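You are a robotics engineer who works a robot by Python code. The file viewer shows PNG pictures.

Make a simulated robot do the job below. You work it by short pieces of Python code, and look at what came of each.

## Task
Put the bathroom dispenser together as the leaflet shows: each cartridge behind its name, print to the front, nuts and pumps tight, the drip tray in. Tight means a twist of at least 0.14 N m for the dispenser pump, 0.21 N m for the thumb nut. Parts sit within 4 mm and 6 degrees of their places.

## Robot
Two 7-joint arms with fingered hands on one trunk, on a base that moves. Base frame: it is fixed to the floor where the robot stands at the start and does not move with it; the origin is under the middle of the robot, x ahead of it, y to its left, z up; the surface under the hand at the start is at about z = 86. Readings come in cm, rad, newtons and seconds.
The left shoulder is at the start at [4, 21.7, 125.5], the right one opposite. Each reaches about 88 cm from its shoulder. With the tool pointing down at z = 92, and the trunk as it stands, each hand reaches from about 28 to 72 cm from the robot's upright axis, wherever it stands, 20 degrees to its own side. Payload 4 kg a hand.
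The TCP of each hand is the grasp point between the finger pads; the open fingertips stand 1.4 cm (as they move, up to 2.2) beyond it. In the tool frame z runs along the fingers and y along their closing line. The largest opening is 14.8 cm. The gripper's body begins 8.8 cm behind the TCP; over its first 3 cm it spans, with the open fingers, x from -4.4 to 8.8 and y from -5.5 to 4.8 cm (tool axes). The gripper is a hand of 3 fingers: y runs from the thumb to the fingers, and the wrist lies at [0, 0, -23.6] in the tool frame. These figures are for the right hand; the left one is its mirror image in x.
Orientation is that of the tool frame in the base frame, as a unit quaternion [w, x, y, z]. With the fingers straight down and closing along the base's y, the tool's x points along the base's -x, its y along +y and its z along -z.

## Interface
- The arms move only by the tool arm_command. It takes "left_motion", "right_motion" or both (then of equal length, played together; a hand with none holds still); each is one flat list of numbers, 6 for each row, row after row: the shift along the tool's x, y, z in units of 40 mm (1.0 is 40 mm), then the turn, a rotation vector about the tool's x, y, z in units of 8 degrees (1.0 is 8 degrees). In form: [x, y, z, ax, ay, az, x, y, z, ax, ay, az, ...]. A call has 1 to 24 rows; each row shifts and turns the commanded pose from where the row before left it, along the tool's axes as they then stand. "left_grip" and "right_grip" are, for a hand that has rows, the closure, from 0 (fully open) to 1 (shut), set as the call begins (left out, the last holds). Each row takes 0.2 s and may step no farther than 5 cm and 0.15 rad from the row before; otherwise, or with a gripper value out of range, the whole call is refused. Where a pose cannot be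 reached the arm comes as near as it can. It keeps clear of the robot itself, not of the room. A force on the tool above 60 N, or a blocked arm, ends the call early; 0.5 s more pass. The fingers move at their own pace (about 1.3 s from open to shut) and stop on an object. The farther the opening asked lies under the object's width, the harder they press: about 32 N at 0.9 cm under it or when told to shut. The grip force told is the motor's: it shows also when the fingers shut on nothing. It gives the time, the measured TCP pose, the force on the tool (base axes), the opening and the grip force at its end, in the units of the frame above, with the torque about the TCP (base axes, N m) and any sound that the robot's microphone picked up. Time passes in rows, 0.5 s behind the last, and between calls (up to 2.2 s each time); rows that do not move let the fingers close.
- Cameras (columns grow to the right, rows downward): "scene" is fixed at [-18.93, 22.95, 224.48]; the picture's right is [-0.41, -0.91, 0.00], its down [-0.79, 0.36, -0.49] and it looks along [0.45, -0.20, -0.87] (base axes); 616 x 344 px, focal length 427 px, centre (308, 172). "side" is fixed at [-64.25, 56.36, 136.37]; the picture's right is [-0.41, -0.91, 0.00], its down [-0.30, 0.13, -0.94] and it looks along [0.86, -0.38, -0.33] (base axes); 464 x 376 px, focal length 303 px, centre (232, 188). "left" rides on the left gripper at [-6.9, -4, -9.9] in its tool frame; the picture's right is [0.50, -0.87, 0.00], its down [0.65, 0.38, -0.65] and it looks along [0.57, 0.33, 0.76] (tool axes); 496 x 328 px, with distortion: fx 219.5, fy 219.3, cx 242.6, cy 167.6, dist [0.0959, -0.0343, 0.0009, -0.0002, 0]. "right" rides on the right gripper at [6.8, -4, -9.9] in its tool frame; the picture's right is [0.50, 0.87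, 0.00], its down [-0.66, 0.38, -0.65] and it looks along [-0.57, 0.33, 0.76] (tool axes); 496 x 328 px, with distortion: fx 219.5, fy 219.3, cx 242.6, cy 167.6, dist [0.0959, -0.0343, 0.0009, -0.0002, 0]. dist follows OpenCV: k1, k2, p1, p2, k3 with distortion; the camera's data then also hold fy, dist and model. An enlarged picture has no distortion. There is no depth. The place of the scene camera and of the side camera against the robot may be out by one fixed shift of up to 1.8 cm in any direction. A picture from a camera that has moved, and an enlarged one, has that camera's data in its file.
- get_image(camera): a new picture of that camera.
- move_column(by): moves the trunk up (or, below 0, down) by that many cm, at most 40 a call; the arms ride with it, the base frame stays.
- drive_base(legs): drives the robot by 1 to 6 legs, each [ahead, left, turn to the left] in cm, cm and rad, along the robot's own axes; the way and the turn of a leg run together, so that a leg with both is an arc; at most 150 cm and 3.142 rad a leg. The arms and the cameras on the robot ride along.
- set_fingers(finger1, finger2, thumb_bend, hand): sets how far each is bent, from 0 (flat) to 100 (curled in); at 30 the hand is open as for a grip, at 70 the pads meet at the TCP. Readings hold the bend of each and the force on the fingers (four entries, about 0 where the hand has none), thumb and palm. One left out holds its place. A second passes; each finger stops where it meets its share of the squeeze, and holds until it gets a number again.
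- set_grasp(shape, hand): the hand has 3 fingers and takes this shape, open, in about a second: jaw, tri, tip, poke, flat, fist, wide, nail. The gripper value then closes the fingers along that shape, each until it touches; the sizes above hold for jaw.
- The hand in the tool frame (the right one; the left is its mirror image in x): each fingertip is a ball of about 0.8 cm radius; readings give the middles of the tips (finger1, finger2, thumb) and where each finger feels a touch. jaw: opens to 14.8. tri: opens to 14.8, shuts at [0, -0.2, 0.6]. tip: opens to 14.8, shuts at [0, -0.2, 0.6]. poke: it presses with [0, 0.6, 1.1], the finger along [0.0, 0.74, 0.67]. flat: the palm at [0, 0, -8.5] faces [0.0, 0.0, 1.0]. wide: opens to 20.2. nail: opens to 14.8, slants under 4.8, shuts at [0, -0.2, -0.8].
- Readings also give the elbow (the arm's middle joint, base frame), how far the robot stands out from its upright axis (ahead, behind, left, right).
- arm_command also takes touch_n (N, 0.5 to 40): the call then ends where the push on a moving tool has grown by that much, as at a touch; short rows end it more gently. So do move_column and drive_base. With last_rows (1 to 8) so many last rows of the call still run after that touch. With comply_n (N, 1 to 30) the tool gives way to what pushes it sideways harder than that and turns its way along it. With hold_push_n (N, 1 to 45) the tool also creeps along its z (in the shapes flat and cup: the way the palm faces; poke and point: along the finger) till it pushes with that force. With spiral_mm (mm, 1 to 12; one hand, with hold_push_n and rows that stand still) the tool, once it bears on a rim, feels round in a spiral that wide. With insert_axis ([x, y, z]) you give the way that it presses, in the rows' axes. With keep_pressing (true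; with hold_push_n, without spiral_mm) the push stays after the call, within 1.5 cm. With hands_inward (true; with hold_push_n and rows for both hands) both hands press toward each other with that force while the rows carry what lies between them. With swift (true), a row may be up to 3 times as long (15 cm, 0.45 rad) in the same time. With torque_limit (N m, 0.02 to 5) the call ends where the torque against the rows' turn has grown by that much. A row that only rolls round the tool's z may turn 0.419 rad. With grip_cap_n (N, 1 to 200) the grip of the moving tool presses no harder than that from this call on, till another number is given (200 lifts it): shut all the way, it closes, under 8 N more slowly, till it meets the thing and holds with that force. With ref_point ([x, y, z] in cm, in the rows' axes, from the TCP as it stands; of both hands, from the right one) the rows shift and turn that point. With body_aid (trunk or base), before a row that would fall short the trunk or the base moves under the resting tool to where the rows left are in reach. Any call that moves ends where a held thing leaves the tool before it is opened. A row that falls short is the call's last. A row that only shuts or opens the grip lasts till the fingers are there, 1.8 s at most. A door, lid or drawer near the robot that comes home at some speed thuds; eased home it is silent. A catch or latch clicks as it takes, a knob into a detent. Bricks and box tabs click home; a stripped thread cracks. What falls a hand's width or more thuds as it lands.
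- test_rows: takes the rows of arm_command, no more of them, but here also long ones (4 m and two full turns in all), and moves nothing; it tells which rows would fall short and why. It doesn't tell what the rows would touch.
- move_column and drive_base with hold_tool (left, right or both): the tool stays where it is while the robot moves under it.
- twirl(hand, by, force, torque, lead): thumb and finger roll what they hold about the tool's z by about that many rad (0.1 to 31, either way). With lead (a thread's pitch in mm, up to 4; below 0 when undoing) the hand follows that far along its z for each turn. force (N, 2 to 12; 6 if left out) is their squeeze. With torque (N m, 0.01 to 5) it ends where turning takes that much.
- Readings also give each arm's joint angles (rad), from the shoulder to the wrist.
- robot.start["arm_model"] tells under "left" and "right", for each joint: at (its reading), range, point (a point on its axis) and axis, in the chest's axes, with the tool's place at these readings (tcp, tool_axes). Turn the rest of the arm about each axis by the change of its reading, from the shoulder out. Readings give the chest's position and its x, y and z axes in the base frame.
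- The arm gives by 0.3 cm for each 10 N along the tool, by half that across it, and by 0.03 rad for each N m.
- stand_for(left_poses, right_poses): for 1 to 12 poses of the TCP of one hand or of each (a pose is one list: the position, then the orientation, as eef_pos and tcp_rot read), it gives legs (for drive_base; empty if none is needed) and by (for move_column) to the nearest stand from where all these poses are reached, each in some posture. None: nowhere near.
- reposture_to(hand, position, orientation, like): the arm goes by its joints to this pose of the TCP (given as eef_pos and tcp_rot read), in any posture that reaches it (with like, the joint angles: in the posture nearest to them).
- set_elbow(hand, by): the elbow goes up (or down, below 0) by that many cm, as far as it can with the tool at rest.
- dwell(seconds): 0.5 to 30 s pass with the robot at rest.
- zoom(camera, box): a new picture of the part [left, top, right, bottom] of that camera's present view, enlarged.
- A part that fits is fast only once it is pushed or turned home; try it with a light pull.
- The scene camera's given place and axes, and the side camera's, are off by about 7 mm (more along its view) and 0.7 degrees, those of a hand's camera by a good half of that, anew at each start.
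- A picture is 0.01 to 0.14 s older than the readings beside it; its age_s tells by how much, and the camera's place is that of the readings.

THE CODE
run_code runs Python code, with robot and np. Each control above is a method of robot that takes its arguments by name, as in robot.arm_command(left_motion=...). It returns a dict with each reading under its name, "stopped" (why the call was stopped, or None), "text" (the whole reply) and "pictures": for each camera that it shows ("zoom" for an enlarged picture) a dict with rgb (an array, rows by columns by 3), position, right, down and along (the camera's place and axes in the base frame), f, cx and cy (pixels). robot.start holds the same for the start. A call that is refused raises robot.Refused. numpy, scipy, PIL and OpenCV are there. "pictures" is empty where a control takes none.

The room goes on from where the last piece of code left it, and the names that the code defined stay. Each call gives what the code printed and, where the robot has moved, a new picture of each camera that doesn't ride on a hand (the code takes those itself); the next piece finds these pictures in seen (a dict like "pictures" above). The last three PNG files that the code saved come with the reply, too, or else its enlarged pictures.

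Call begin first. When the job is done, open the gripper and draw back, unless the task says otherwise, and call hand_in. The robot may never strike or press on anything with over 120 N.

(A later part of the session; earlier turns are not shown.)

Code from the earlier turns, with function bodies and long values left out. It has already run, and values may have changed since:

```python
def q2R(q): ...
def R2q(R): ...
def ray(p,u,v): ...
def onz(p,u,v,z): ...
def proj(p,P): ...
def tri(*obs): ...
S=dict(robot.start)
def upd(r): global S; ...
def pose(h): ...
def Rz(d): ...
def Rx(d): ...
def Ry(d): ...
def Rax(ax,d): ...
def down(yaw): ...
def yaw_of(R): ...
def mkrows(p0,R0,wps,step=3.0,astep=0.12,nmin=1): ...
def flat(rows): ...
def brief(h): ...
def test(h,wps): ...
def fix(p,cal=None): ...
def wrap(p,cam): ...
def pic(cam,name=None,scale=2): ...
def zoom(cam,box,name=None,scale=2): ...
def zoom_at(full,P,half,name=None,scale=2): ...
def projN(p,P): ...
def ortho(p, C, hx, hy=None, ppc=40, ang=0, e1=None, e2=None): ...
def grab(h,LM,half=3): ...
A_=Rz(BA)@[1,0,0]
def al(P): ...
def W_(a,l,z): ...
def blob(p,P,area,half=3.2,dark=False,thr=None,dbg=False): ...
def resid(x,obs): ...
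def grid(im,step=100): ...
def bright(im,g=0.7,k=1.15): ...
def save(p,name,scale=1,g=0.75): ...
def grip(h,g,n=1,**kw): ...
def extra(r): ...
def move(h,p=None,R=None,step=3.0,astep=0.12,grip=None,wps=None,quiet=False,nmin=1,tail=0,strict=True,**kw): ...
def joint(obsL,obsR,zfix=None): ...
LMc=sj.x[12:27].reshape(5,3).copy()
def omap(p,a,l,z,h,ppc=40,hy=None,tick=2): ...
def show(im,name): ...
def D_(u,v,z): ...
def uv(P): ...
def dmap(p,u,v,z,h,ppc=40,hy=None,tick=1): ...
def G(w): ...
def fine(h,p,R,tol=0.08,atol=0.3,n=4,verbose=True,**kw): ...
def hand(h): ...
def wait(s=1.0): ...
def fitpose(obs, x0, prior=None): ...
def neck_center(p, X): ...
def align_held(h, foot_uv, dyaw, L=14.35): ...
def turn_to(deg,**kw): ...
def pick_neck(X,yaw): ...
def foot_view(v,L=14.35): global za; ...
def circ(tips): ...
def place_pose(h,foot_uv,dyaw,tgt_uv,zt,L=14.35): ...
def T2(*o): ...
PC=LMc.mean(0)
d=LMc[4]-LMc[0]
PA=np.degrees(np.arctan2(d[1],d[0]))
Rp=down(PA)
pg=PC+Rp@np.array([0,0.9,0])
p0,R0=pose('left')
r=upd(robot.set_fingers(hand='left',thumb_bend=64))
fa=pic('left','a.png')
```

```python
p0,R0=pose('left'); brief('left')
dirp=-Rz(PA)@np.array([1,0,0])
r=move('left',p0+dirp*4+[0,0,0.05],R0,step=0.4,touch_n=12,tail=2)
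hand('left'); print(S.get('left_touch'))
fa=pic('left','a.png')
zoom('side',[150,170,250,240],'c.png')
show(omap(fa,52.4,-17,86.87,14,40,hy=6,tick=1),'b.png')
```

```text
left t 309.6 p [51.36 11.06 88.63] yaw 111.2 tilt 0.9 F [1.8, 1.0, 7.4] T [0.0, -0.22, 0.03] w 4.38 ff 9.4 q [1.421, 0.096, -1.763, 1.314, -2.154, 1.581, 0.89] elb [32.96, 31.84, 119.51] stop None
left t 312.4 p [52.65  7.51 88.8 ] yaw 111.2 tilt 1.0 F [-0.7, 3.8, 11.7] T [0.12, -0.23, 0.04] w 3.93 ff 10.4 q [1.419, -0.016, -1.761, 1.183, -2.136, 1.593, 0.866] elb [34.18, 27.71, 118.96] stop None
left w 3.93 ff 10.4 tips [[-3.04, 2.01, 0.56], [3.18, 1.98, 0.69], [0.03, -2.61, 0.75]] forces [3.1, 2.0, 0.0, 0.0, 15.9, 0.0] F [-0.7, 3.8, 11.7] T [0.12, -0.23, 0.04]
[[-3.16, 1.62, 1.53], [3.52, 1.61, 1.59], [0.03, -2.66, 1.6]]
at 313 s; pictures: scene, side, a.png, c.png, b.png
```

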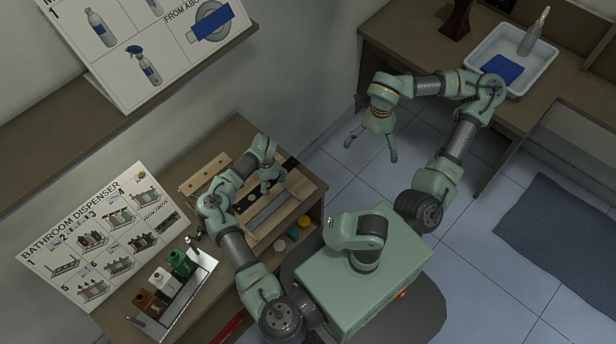

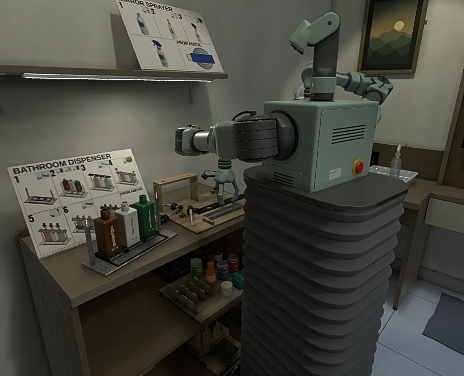

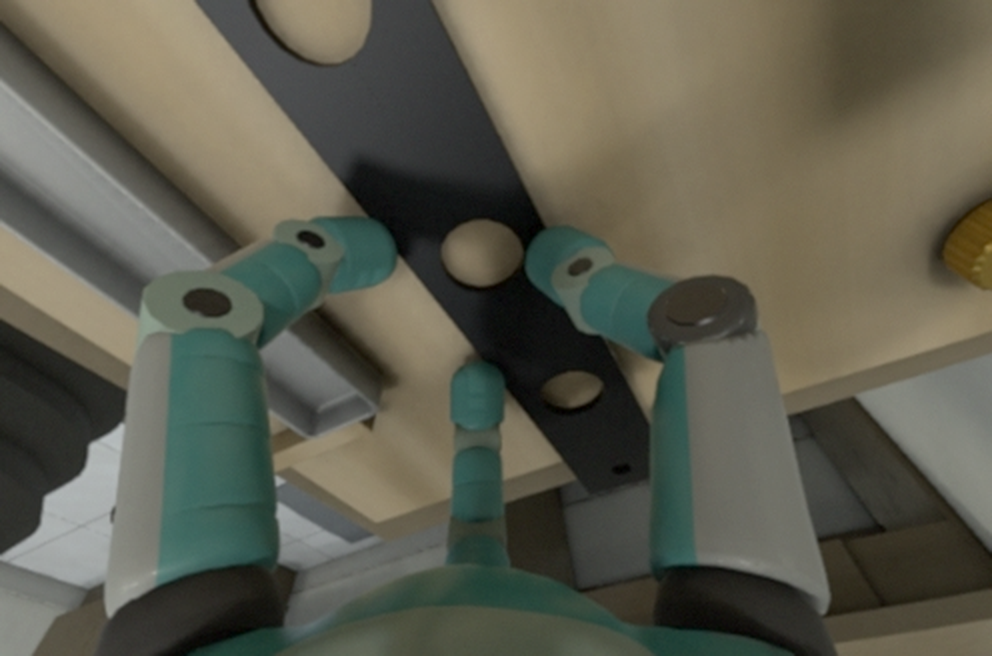

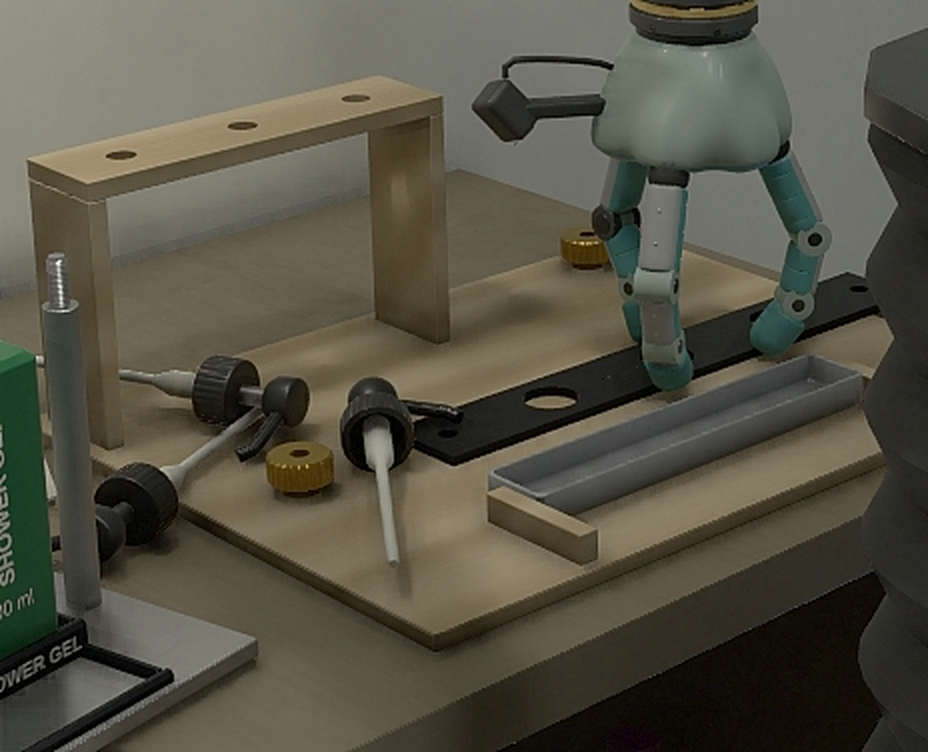

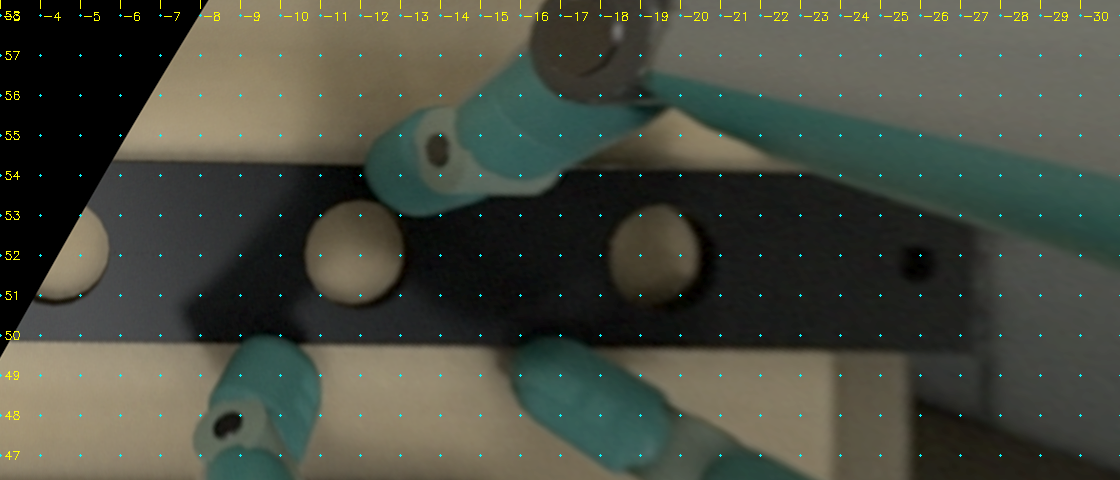

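```python
p0,R0=pose('left')
r=move('left',p0+dirp*6.5+[0,0,0.15],R0,step=0.4,touch_n=12,tail=2)
hand('left'); print(S.get('left_touch'),al(pose('left')[0]))
fa=pic('left','a.png')
zoom('side',[150,170,250,240],'c.png')
show(omap(fa,52.4,-22,87.0,14,40,hy=6,tick=1),'b.png')
```

```text
left t 316.5 p [54.92  1.39 88.85] yaw 111.3 tilt 1.0 F [-1.7, 2.8, 8.4] T [0.15, -0.2, 0.08] w 3.93 ff 9.4 q [1.401, -0.234, -1.763, 0.871, -2.096, 1.604, 0.763] elb [34.27, 19.77, 118.96] stop None
left w 3.93 ff 9.4 tips [[-3.04, 2.01, 0.56], [3.18, 1.98, 0.69], [0.03, -2.61, 0.75]] forces [3.1, 1.9, 0.0, 0.0, 14.8, 0.0] F [-1.7, 2.8, 8.4] T [0.15, -0.2, 0.08]
[[-3.21, 1.59, 1.46], [3.51, 1.63, 1.61], [0.01, -2.69, 1.58]] [ 51.442 -19.285  88.85 ]
at 317 s; pictures: scene, side, a.png, c.png, b.png
```

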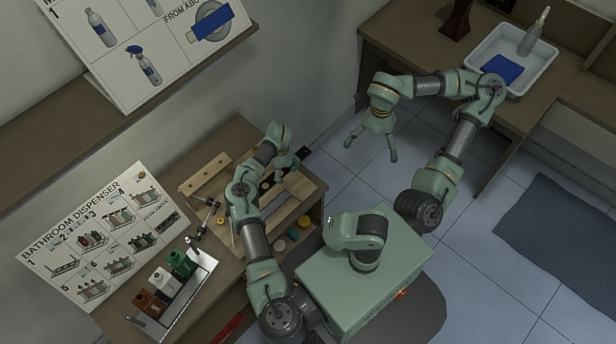

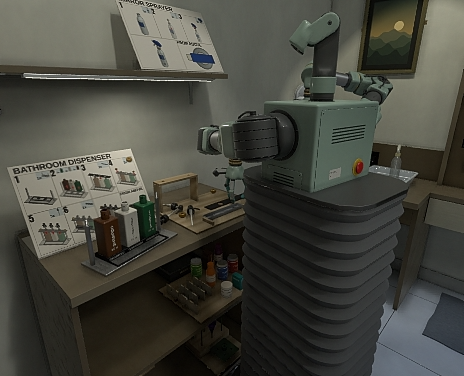

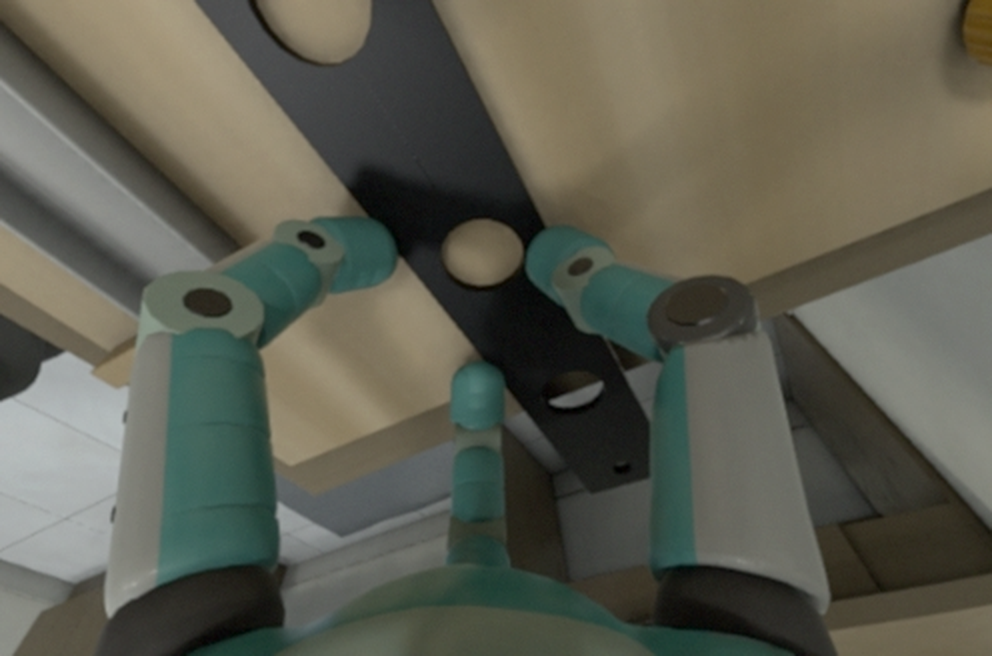

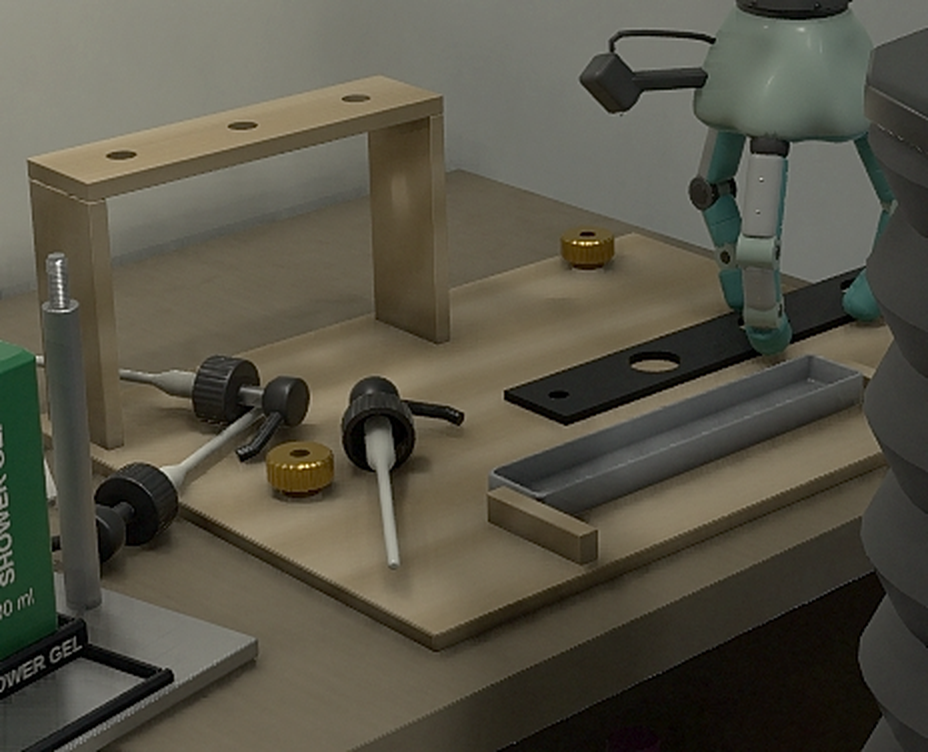

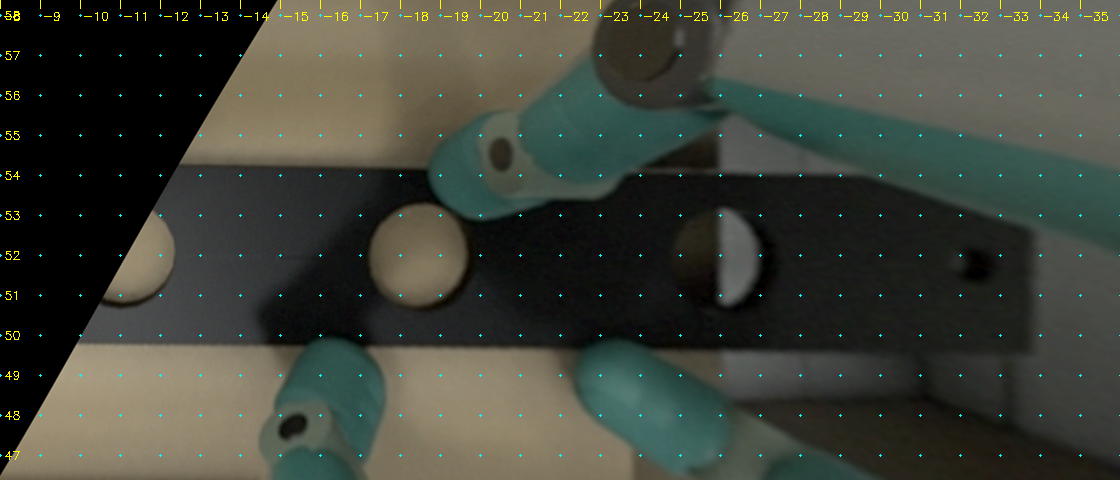

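```python
p0,R0=pose('left')
r=move('left',p0+dirp*2.7,R0,step=0.3,touch_n=12,tail=2)
hand('left')
p0,R0=pose('left')
move('left',p0+[0,0,1.5],R0,step=0.2,tail=1)
move('left',p0+[0,0,8],Rp,step=1.5,tail=1)
grip('left',G(8.6),n=2)
move('right',pose('right')[0]+[0,0,0],pose('right')[1],strict=False)
turn_to(-3,hold_tool='left')
move('left',W_(51.2,-26.5,95),Rp,tail=3)
hand('left')
fa=pic('left','a.png')
show(omap(fa,52,-27,87.05,14,40,hy=6,tick=1),'b.png')
```

```text
left t 318.9 p [56.01 -1.08 88.85] yaw 111.3 tilt 1.0 F [-1.2, 2.4, 11.1] T [0.13, -0.22, 0.09] w 3.93 ff 10.1 q [1.388, -0.349, -1.766, 0.665, -2.072, 1.607, 0.67] elb [33.85, 15.66, 118.55] stop None
left w 3.93 ff 10.1 tips [[-3.04, 2.01, 0.56], [3.29, 1.95, 0.76], [0.03, -2.61, 0.75]] forces [3.5, 2.3, 0.1, 0.0, 15.4, 0.1] F [-1.2, 2.4, 11.1] T [0.13, -0.22, 0.09]
left t 321.8 p [55.77 -1.29 90.06] yaw 111.1 tilt 0.4 F [-0.1, -0.6, -1.3] T [0.01, 0.02, -0.01] w 3.88 ff 7.1 q [1.412, -0.332, -1.759, 0.717, -2.063, 1.628, 0.684] elb [34.06, 16.43, 119.19] stop None
left t 323.4 p [55.85 -1.07 96.99] yaw 111.2 tilt 0.3 F [-0.2, 0.4, -1.0] T [-0.03, 0.02, 0.0] w 3.88 ff 7.4 q [1.546, -0.304, -1.731, 0.791, -2.011, 1.737, 0.665] elb [34.93, 17.51, 124.07] stop None
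right t 326.0 p [ 37.   -23.07 117.99] yaw 164.9 tilt 0.3 F [0.2, 0.4, -0.1] T [-0.02, 0.0, 0.03] w 14.69 ff 0.1 q [2.372, 1.222, -1.84, 2.337, -1.791, 2.152, -0.672] elb [28.88, -49.16, 135.47] stop None
[] None [0.15, -0.1, -0.057]
left t 330.9 p [57.62 -5.4  94.91] yaw 111.2 tilt 0.1 F [-0.8, 0.7, 0.9] T [0.0, 0.01, -0.01] w 8.76 ff 0.1 q [1.527, 0.038, -1.716, 1.068, -2.059, 1.703, 0.939] elb [41.57, 17.67, 122.76] stop None
left w 8.76 ff 0.1 tips [[-4.35, 2.58, 0.61], [4.5, 2.56, 0.61], [0.03, -5.15, 0.58]] forces [0.1, 0.0, 0.0, 0.0, 0.0, 0.0] F [-0.8, 0.7, 0.9] T [0.0, 0.01, -0.01]
at 331 s; pictures: scene, side, a.png, b.png
```

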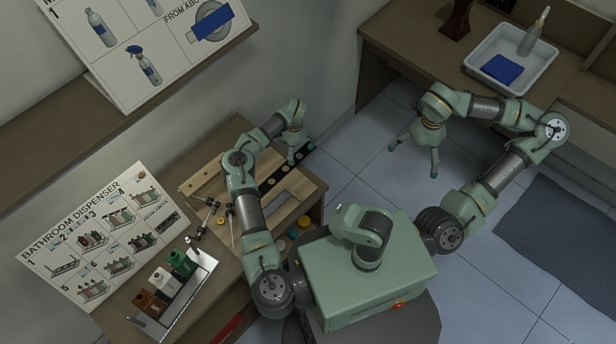

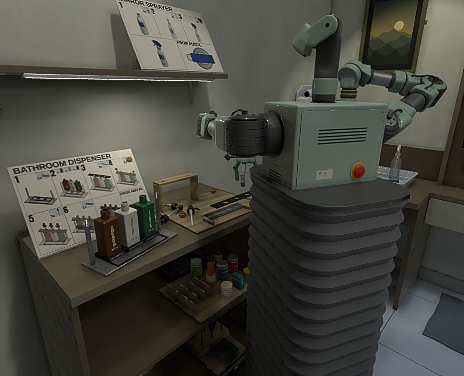

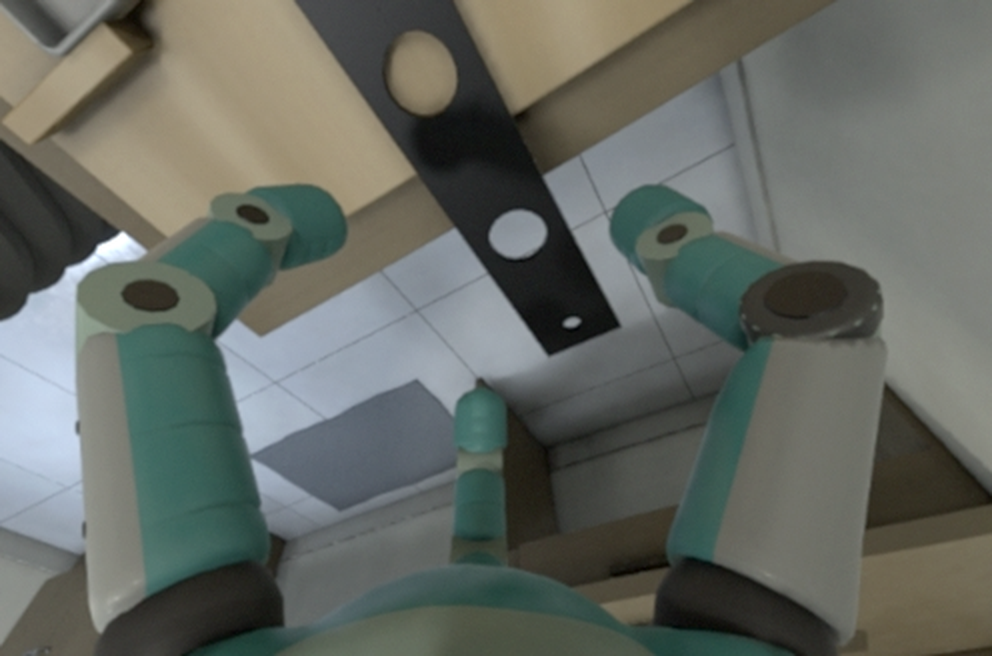

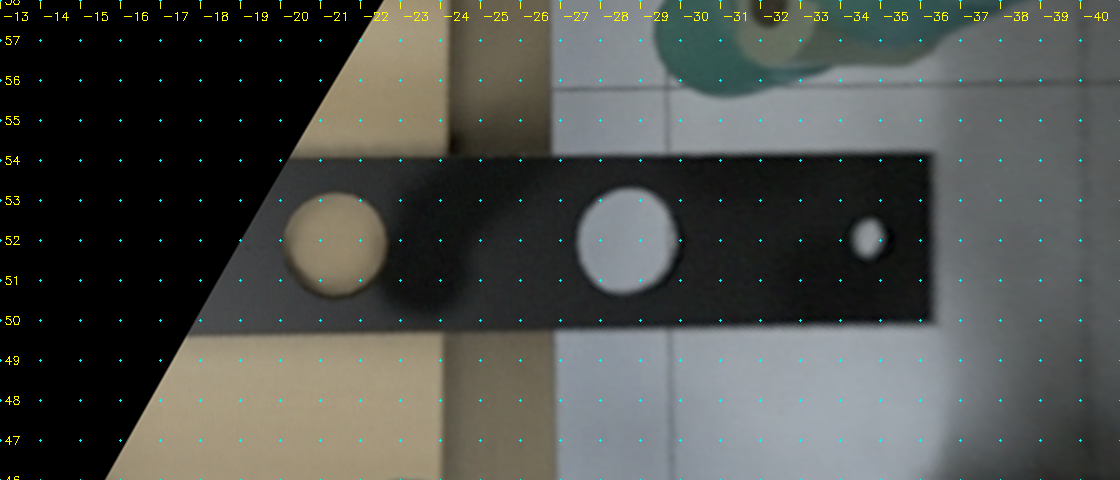

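```python
Rp=down(112.7)
pg=W_(52.0,-28.7,90)+Rp@np.array([0,0.93,0])
move('left',pg,Rp,step=1.5,grip=G(7.4),tail=2)
fine('left',pg,Rp,atol=0.25)
pg[2]=88.9
move('left',pg,Rp,step=0.3,tail=1)
grip('left',G(6.8),n=2)
fine('left',pg,Rp,atol=0.25); hand('left')
fa=pic('left','a.png')
show(omap(fa,52,-27,87.25,10,55,hy=5,tick=1),'b.png')
p0,R0=pose('left'); print([al(p0+R0@np.array(t)) for t in S['left_fingertips']])
```

```text
left t 332.2 p [58.16 -7.52 90.06] yaw 112.6 tilt 0.1 F [0.3, 0.0, -0.1] T [0.03, 0.03, 0.02] w 7.37 ff 0.1 q [1.435, -0.065, -1.731, 0.874, -2.072, 1.632, 0.913] elb [40.71, 14.25, 119.59] stop None
fine 3 err [ 0.043 -0.05  -0.23 ] ang 0.16 F [0.0, 0.4, 0.1]
left t 335.9 p [58.09 -7.54 89.06] yaw 112.6 tilt 0.4 F [-0.3, 0.1, -0.3] T [0.01, 0.01, -0.01] w 7.42 ff 0.2 q [1.415, -0.061, -1.728, 0.878, -2.077, 1.609, 0.927] elb [40.94, 14.19, 118.77] stop None
fine 3 err [-0.057 -0.05   0.06 ] ang 0.26 F [0.4, 0.3, 0.4]
left w 6.65 ff 0.0 tips [[-3.58, 2.12, 0.63], [3.63, 2.12, 0.55], [-0.04, -4.14, 0.53]] forces [0.1, 0.0, 0.1, 0.0, 0.1, 0.0] F [0.4, 0.3, 0.4] T [-0.01, 0.01, 0.06]
[array([ 48.835, -25.185,  88.321]), array([ 48.921, -32.394,  88.429]), array([ 55.137, -28.65 ,  88.421])]
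at 339 s; pictures: scene, side, a.png, b.png
```

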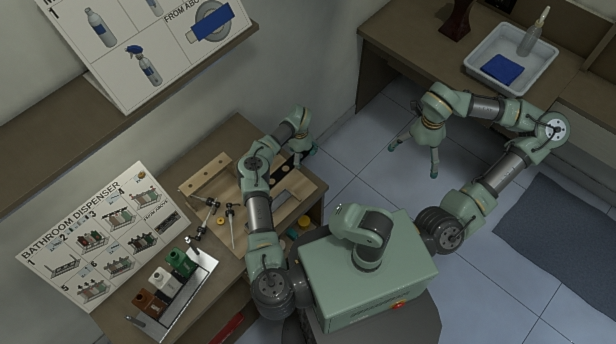

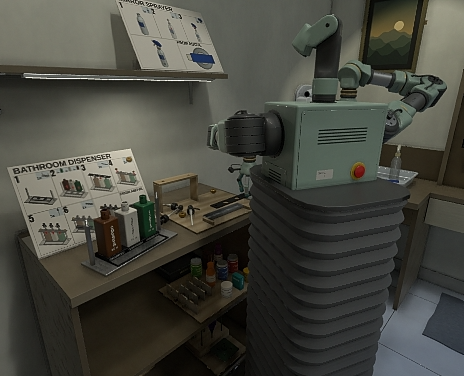

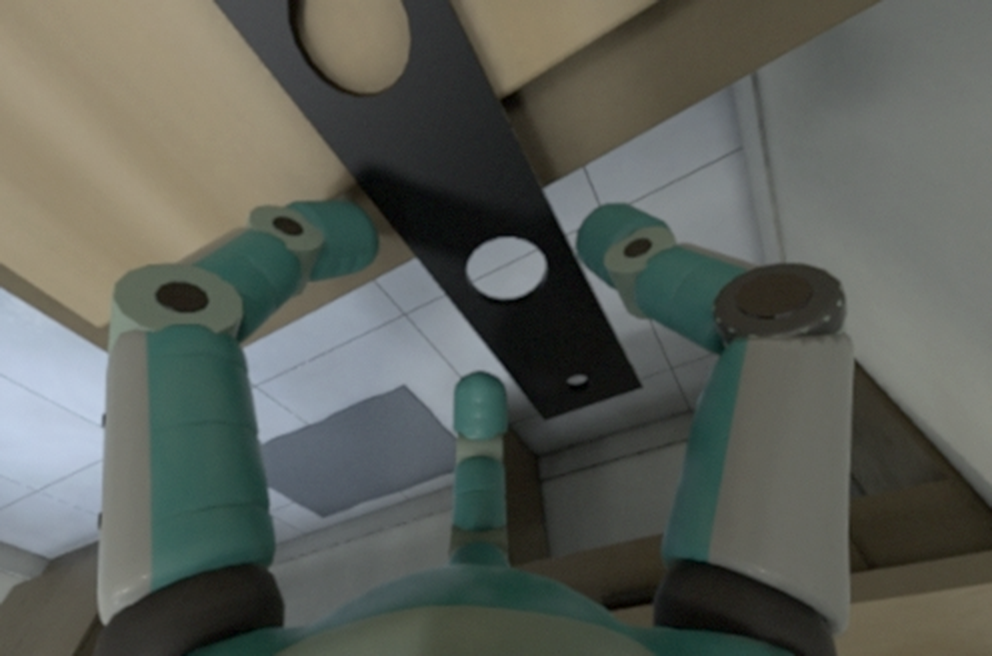

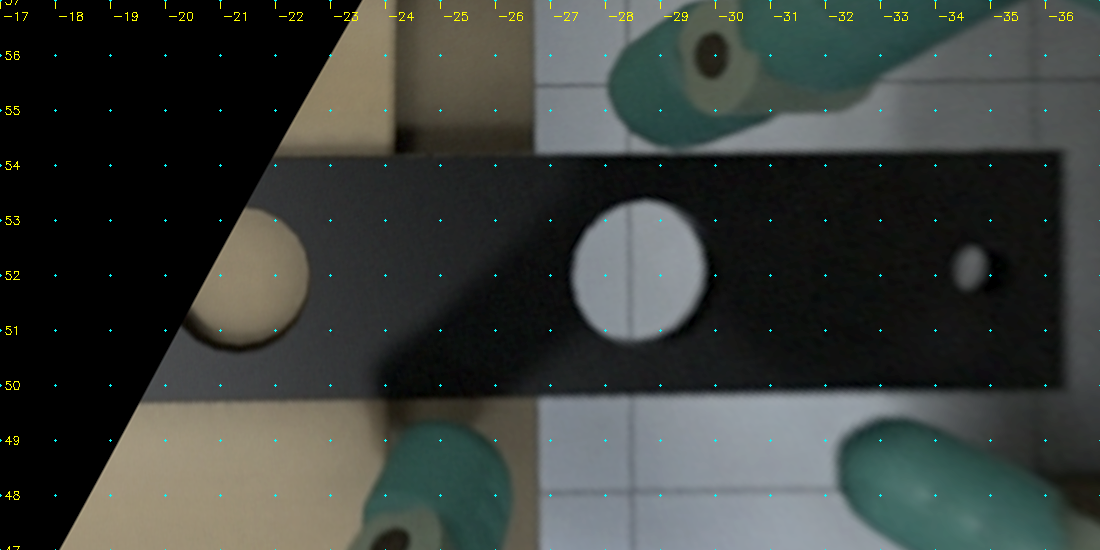

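```python
grip('left',G(7.25),n=2)
pg=W_(52.03,-29.0,88.9)+Rp@np.array([0,0.98,0])
fine('left',pg,Rp,atol=0.3,tol=0.1)
p0,R0=pose('left')
r=move('left',p0+[0,0,87.72-p0[2]],R0,step=0.15,touch_n=2.5,tail=1)
wait(0.6); hand('left')
fa=pic('left','a.png')
show(omap(fa,52,-27,87.25,10,55,hy=5,tick=1),'b.png')
p0,R0=pose('left'); print([al(p0+R0@np.array(t)) for t in S['left_fingertips']])
```

```text
fine 3 err [ 0.119 -0.024  0.13 ] ang 0.23 F [-0.5, -0.7, 0.3]
left t 344.5 p [58.46 -7.83 87.48] yaw 112.7 tilt 0.2 F [-0.6, 0.7, 0.0] T [-0.01, 0.02, 0.0] w 7.17 ff 0.0 q [1.388, -0.101, -1.738, 0.787, -2.068, 1.595, 0.883] elb [40.28, 12.58, 117.76] stop None
left w 7.17 ff 0.0 tips [[-3.86, 2.21, 0.61], [3.85, 2.24, 0.54], [0.04, -4.46, 0.56]] forces [0.3, 0.0, 0.0, 0.0, 0.1, 0.1] F [0.9, 0.2, 1.5] T [0.01, 0.01, 0.0]
[array([ 49.039, -25.313,  86.878]), array([ 49.101, -33.023,  86.922]), array([ 55.755, -29.133,  86.9  ])]
at 345 s; pictures: scene, side, a.png, b.png
```

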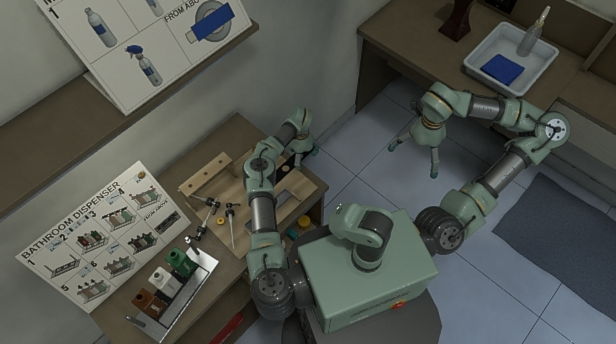

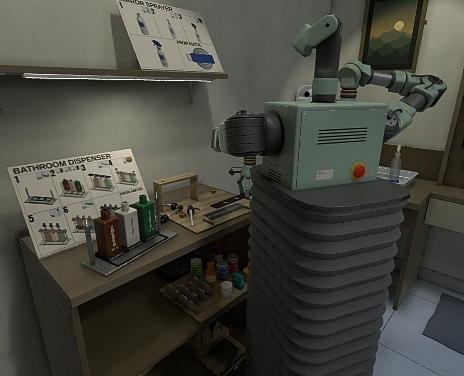

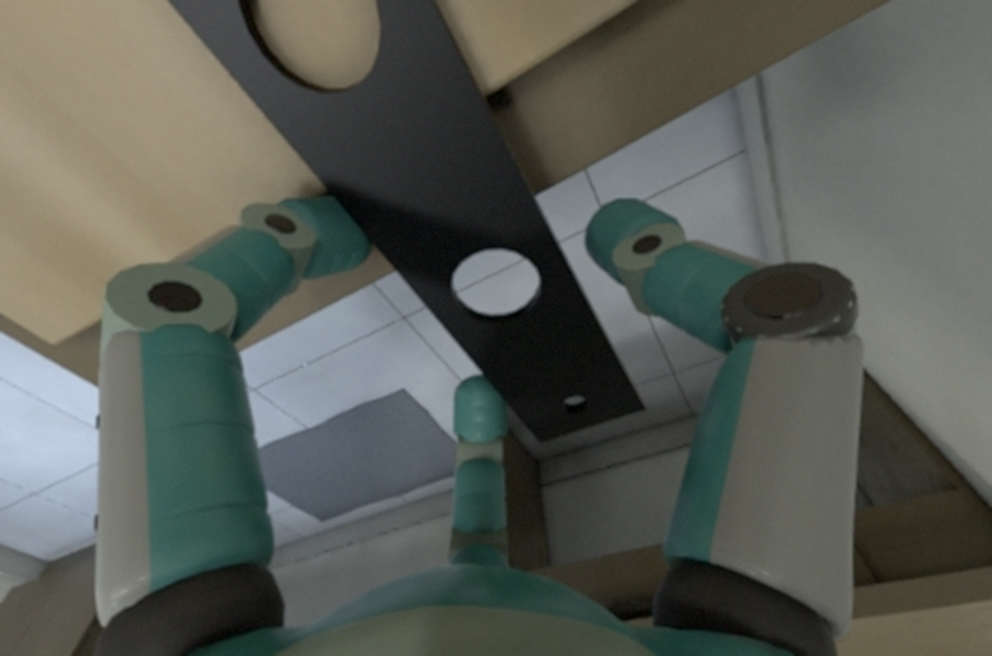

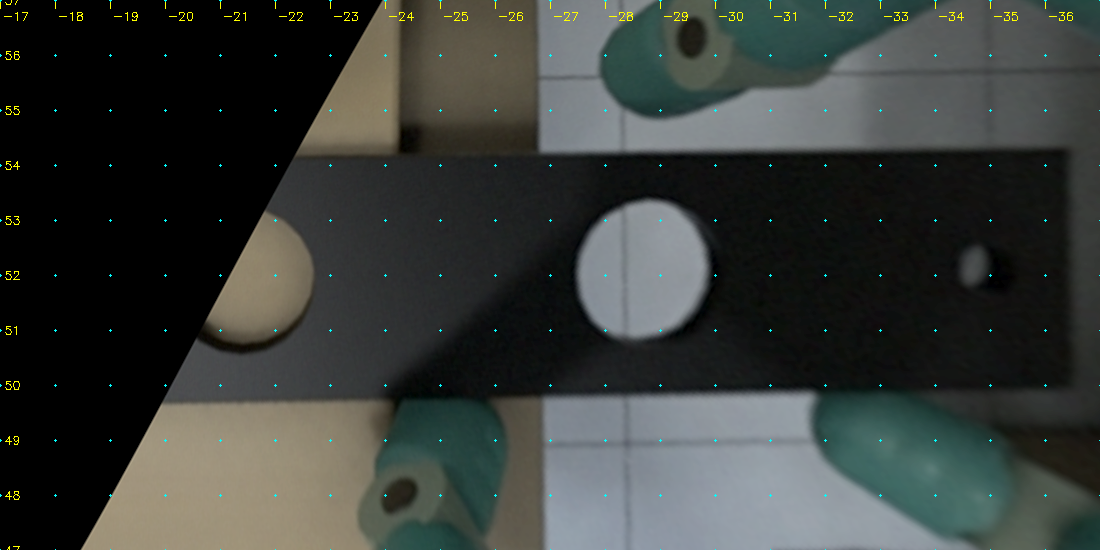

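```python
r=upd(robot.set_fingers(hand='left',thumb_bend=61)); print(extra(r),S['left_bend']); hand('left'); print(S.get('left_touch'))
wait(1); hand('left'); brief('left')
fa=pic('left','a.png')
show(omap(fa,52,-27,87.25,10,55,hy=5,tick=1),'b.png')
zoom('side',[185,170,265,230],'c.png')
```

```text
[] [50.0, 50.0, 60.0]
left w 5.04 ff 1.4 tips [[-3.96, 2.31, 0.56], [3.88, 2.22, 0.62], [0.03, -2.97, 0.81]] forces [1.9, 0.3, 0.0, 0.0, 0.6, 0.0] F [-0.3, 0.8, 1.5] T [0.06, 0.08, 0.04]
[[-4.1, 2.1, 1.59], None, [-0.07, -2.75, -0.5]]
left w 3.63 ff 1.5 tips [[-3.9, 2.39, 0.62], [3.92, 2.28, 0.58], [0.09, -0.89, -0.11]] forces [2.2, 0.4, 0.0, 0.0, 0.6, 0.1] F [0.0, 0.2, 0.7] T [0.04, 0.11, 0.02]
left t 347.6 p [58.42 -7.79 87.45] yaw 112.7 tilt 0.2 F [0.0, 0.2, 0.7] T [0.04, 0.11, 0.02] w 3.63 ff 1.5 q [1.388, -0.098, -1.738, 0.796, -2.072, 1.592, 0.89] elb [40.03, 13.11, 117.84] stop None
at 348 s; pictures: scene, side, a.png, b.png, c.png
```

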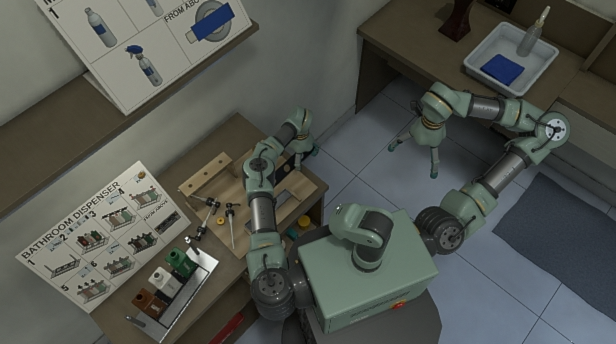

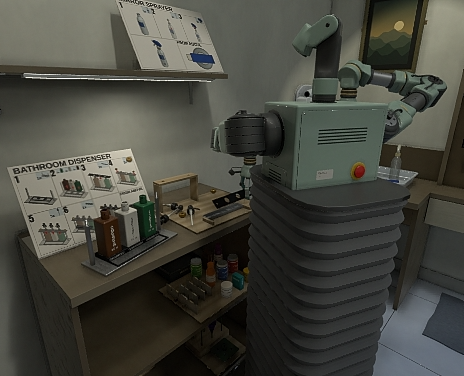

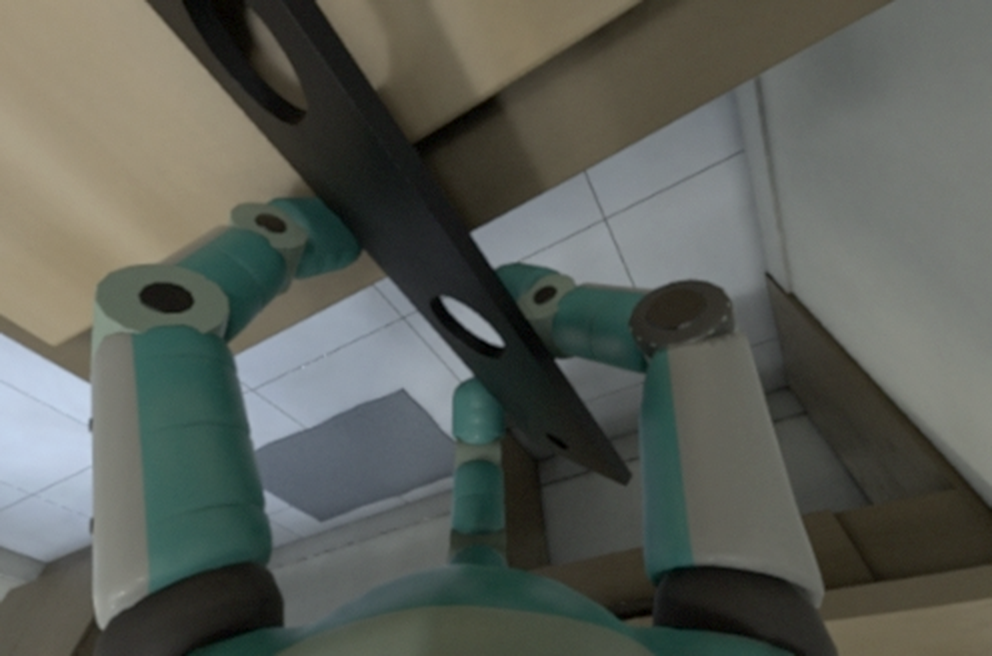

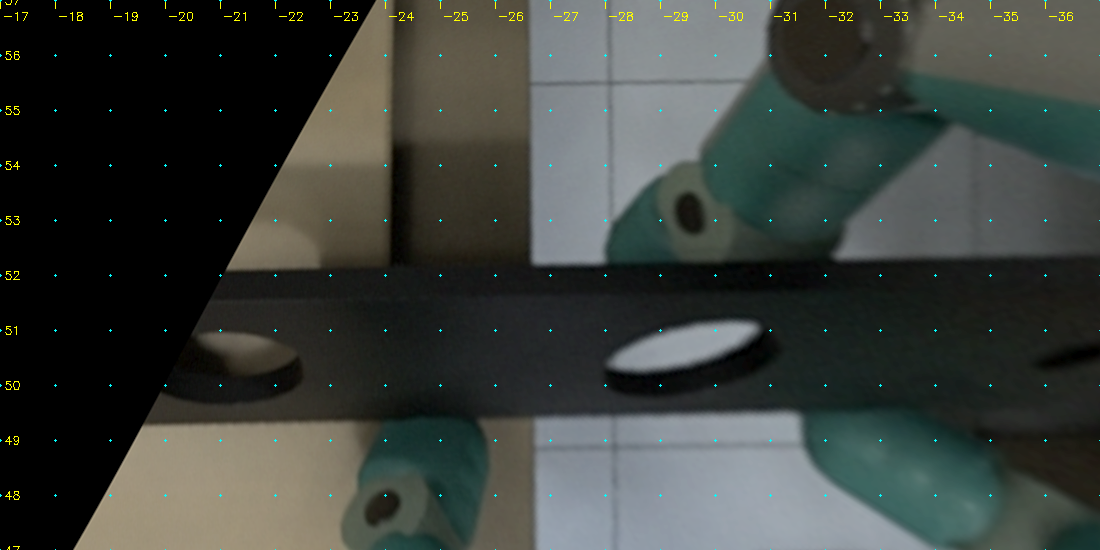

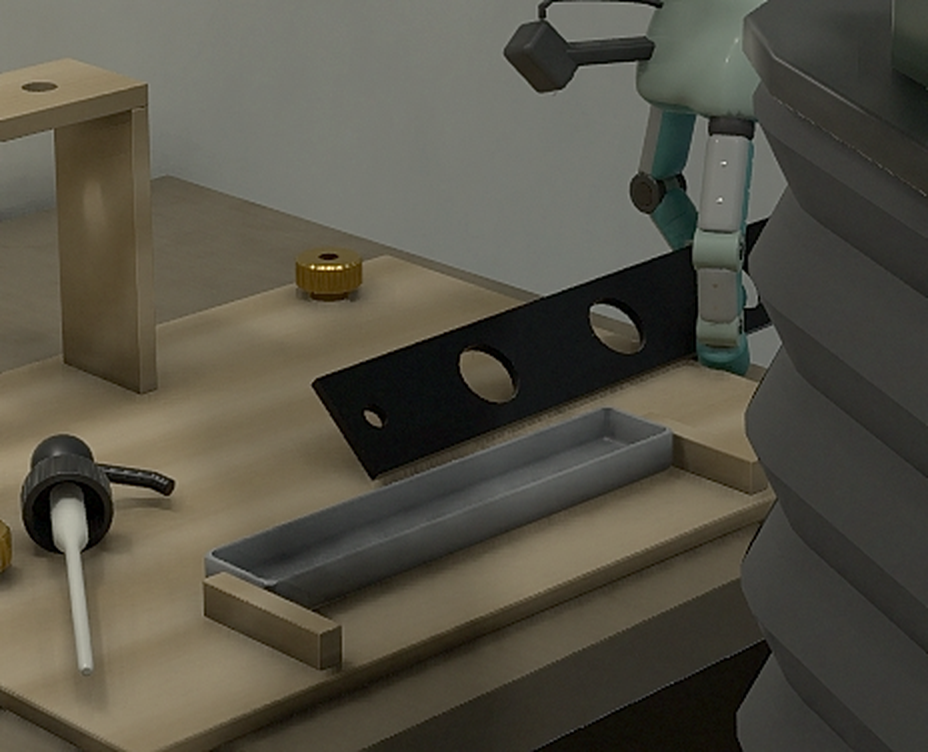

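```python
wait(0.5); print(S['left_bend']); hand('left')
for b in (64,60,57,54,50):
    r=upd(robot.set_fingers(hand='left',thumb_bend=b)); print(b,extra(r),S['left_bend']); hand('left')
fa=pic('left','a.png')
show(omap(fa,52,-27,87.25,10,55,hy=5,tick=1),'b.png')
zoom('side',[185,170,265,230],'c.png')
```

```text
[50.0, 50.0, 58.0]
left w 5.5 ff 1.7 tips [[-3.9, 2.39, 0.62], [3.92, 2.28, 0.58], [0.02, -3.39, 0.74]] forces [2.1, 0.5, 0.0, 0.0, 0.9, 0.0] F [-0.7, -0.6, 2.0] T [0.03, 0.1, 0.01]
64 [] [49.0, 50.0, 67.0]
left w 3.37 ff 2.0 tips [[-4.0, 2.33, 0.59], [3.86, 2.21, 0.63], [-0.01, -0.33, -0.1]] forces [2.7, 0.3, 0.0, 0.0, 0.6, 0.1] F [-1.0, 0.1, 2.7] T [0.07, 0.12, 0.01]
60 [] [49.0, 50.0, 65.0]
left w 3.72 ff 2.1 tips [[-4.0, 2.33, 0.59], [3.85, 2.17, 0.59], [0.03, -1.01, 0.17]] forces [2.7, 0.4, 0.1, 0.1, 0.6, 0.0] F [-0.7, -0.6, 1.9] T [0.06, 0.06, 0.03]
57 [] [49.0, 49.0, 56.0]
left w 5.26 ff 10.9 tips [[-3.99, 2.48, 0.52], [3.73, 2.62, 0.53], [0.0, -2.84, 0.26]] forces [7.2, 5.0, 0.1, 0.1, 10.2, 0.0] F [1.3, -0.4, 1.4] T [0.08, 0.13, -0.08]
54 [] [49.0, 50.0, 54.0]
left w 5.36 ff 7.0 tips [[-3.89, 2.42, 0.58], [3.86, 2.5, 0.68], [-0.03, -3.09, 0.19]] forces [6.1, 2.8, 0.0, 0.0, 6.7, 0.0] F [0.8, -0.3, 2.0] T [0.09, 0.12, -0.01]
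50 [] [50.0, 51.0, 50.0]
left w 5.8 ff 1.1 tips [[-3.89, 2.25, 0.6], [3.73, 2.13, 0.61], [-0.06, -3.91, 0.28]] forces [2.1, 0.0, 0.0, 0.0, 0.0, 0.0] F [-1.2, -0.9, 1.6] T [0.09, 0.04, 0.06]
at 355 s; pictures: scene, side, a.png, b.png, c.png
```

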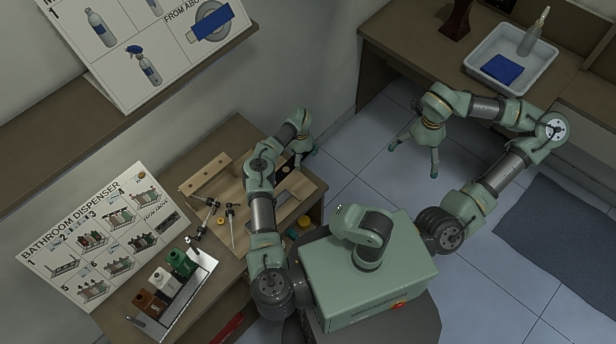

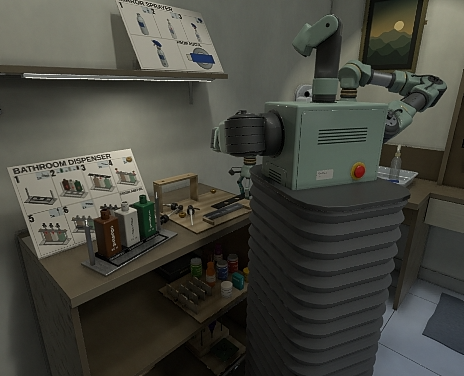

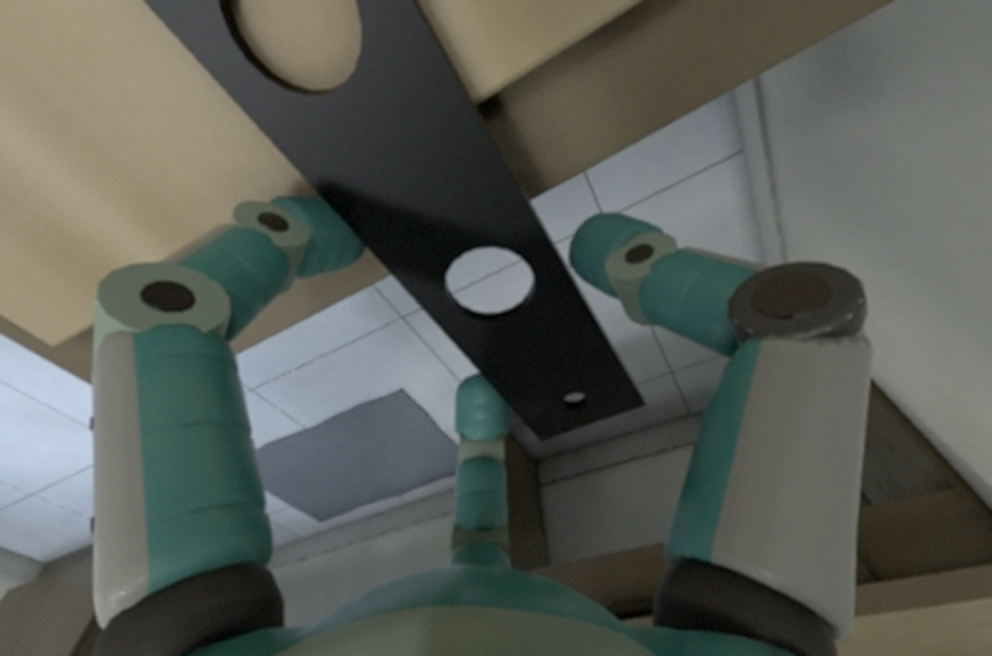

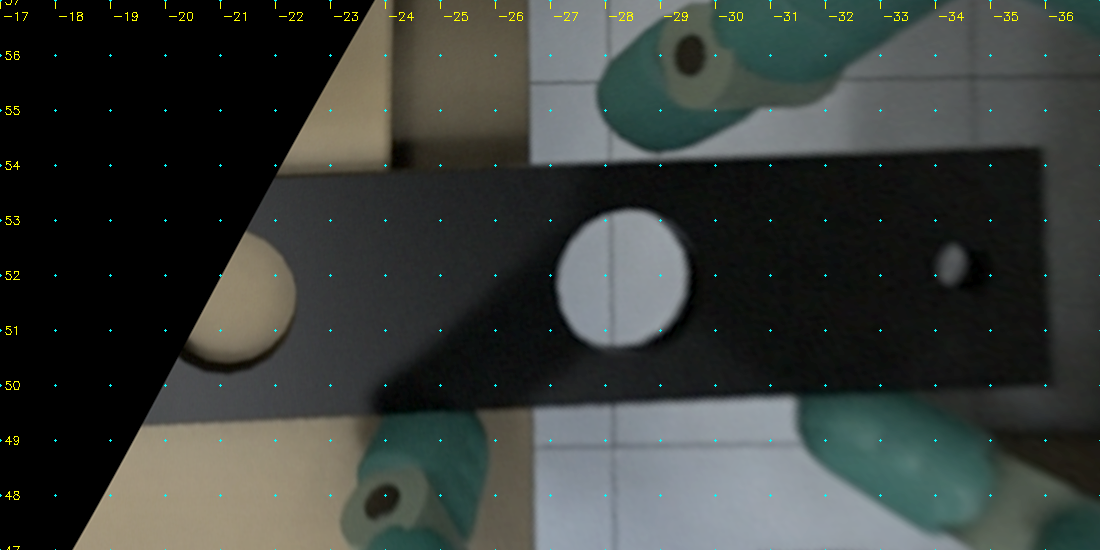

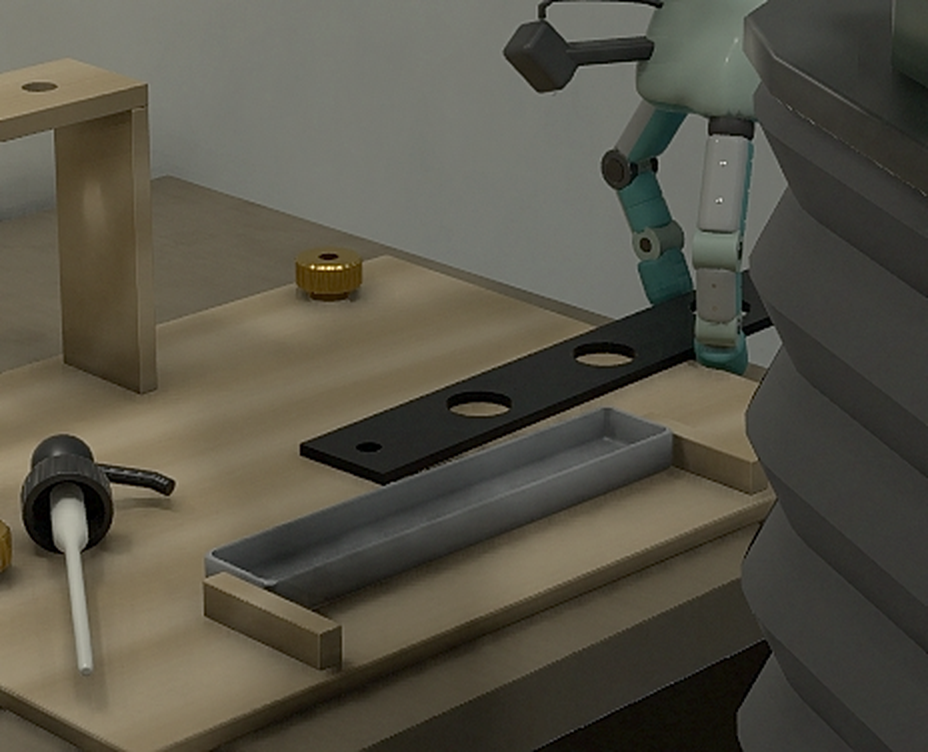

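```python
p0,R0=pose('left')
Rp=down(114.2)
move('left',p0-0.25*A_+[0,0,0.35],Rp,tail=1,grip=G(7.4),nmin=2)
pg=W_(51.95,-28.8,87.83)+Rp@np.array([0,0.85,0])
fine('left',pg,Rp,atol=0.3,tol=0.07,n=5)
p0,R0=pose('left'); hand('left'); print([al(p0+R0@np.array(t)) for t in S['left_fingertips']])
fa=pic('left','a.png')
show(omap(fa,52,-27,87.25,10,55,hy=5,tick=1),'b.png')
```

```text
left t 356.3 p [58.08 -7.99 87.88] yaw 114.3 tilt 0.3 F [0.0, 0.7, 0.4] T [-0.04, 0.04, 0.0] w 7.38 ff 0.1 q [1.393, -0.087, -1.737, 0.831, -2.079, 1.595, 0.946] elb [40.23, 13.64, 117.88] stop None
fine 4 err [-0.091 -0.009  0.12 ] ang 0.29 F [0.0, 0.4, 0.5]
left w 7.36 ff 0.1 tips [[-3.76, 2.31, 0.63], [3.89, 2.23, 0.59], [-0.04, -4.51, 0.61]] forces [0.2, 0.1, 0.1, 0.0, 0.0, 0.0] F [0.0, 0.4, 0.5] T [0.0, -0.02, 0.04]
[array([ 48.551, -25.142,  87.338]), array([ 48.943, -32.783,  87.344]), array([ 55.517, -28.581,  87.338])]
at 359 s; pictures: scene, side, a.png, b.png
```

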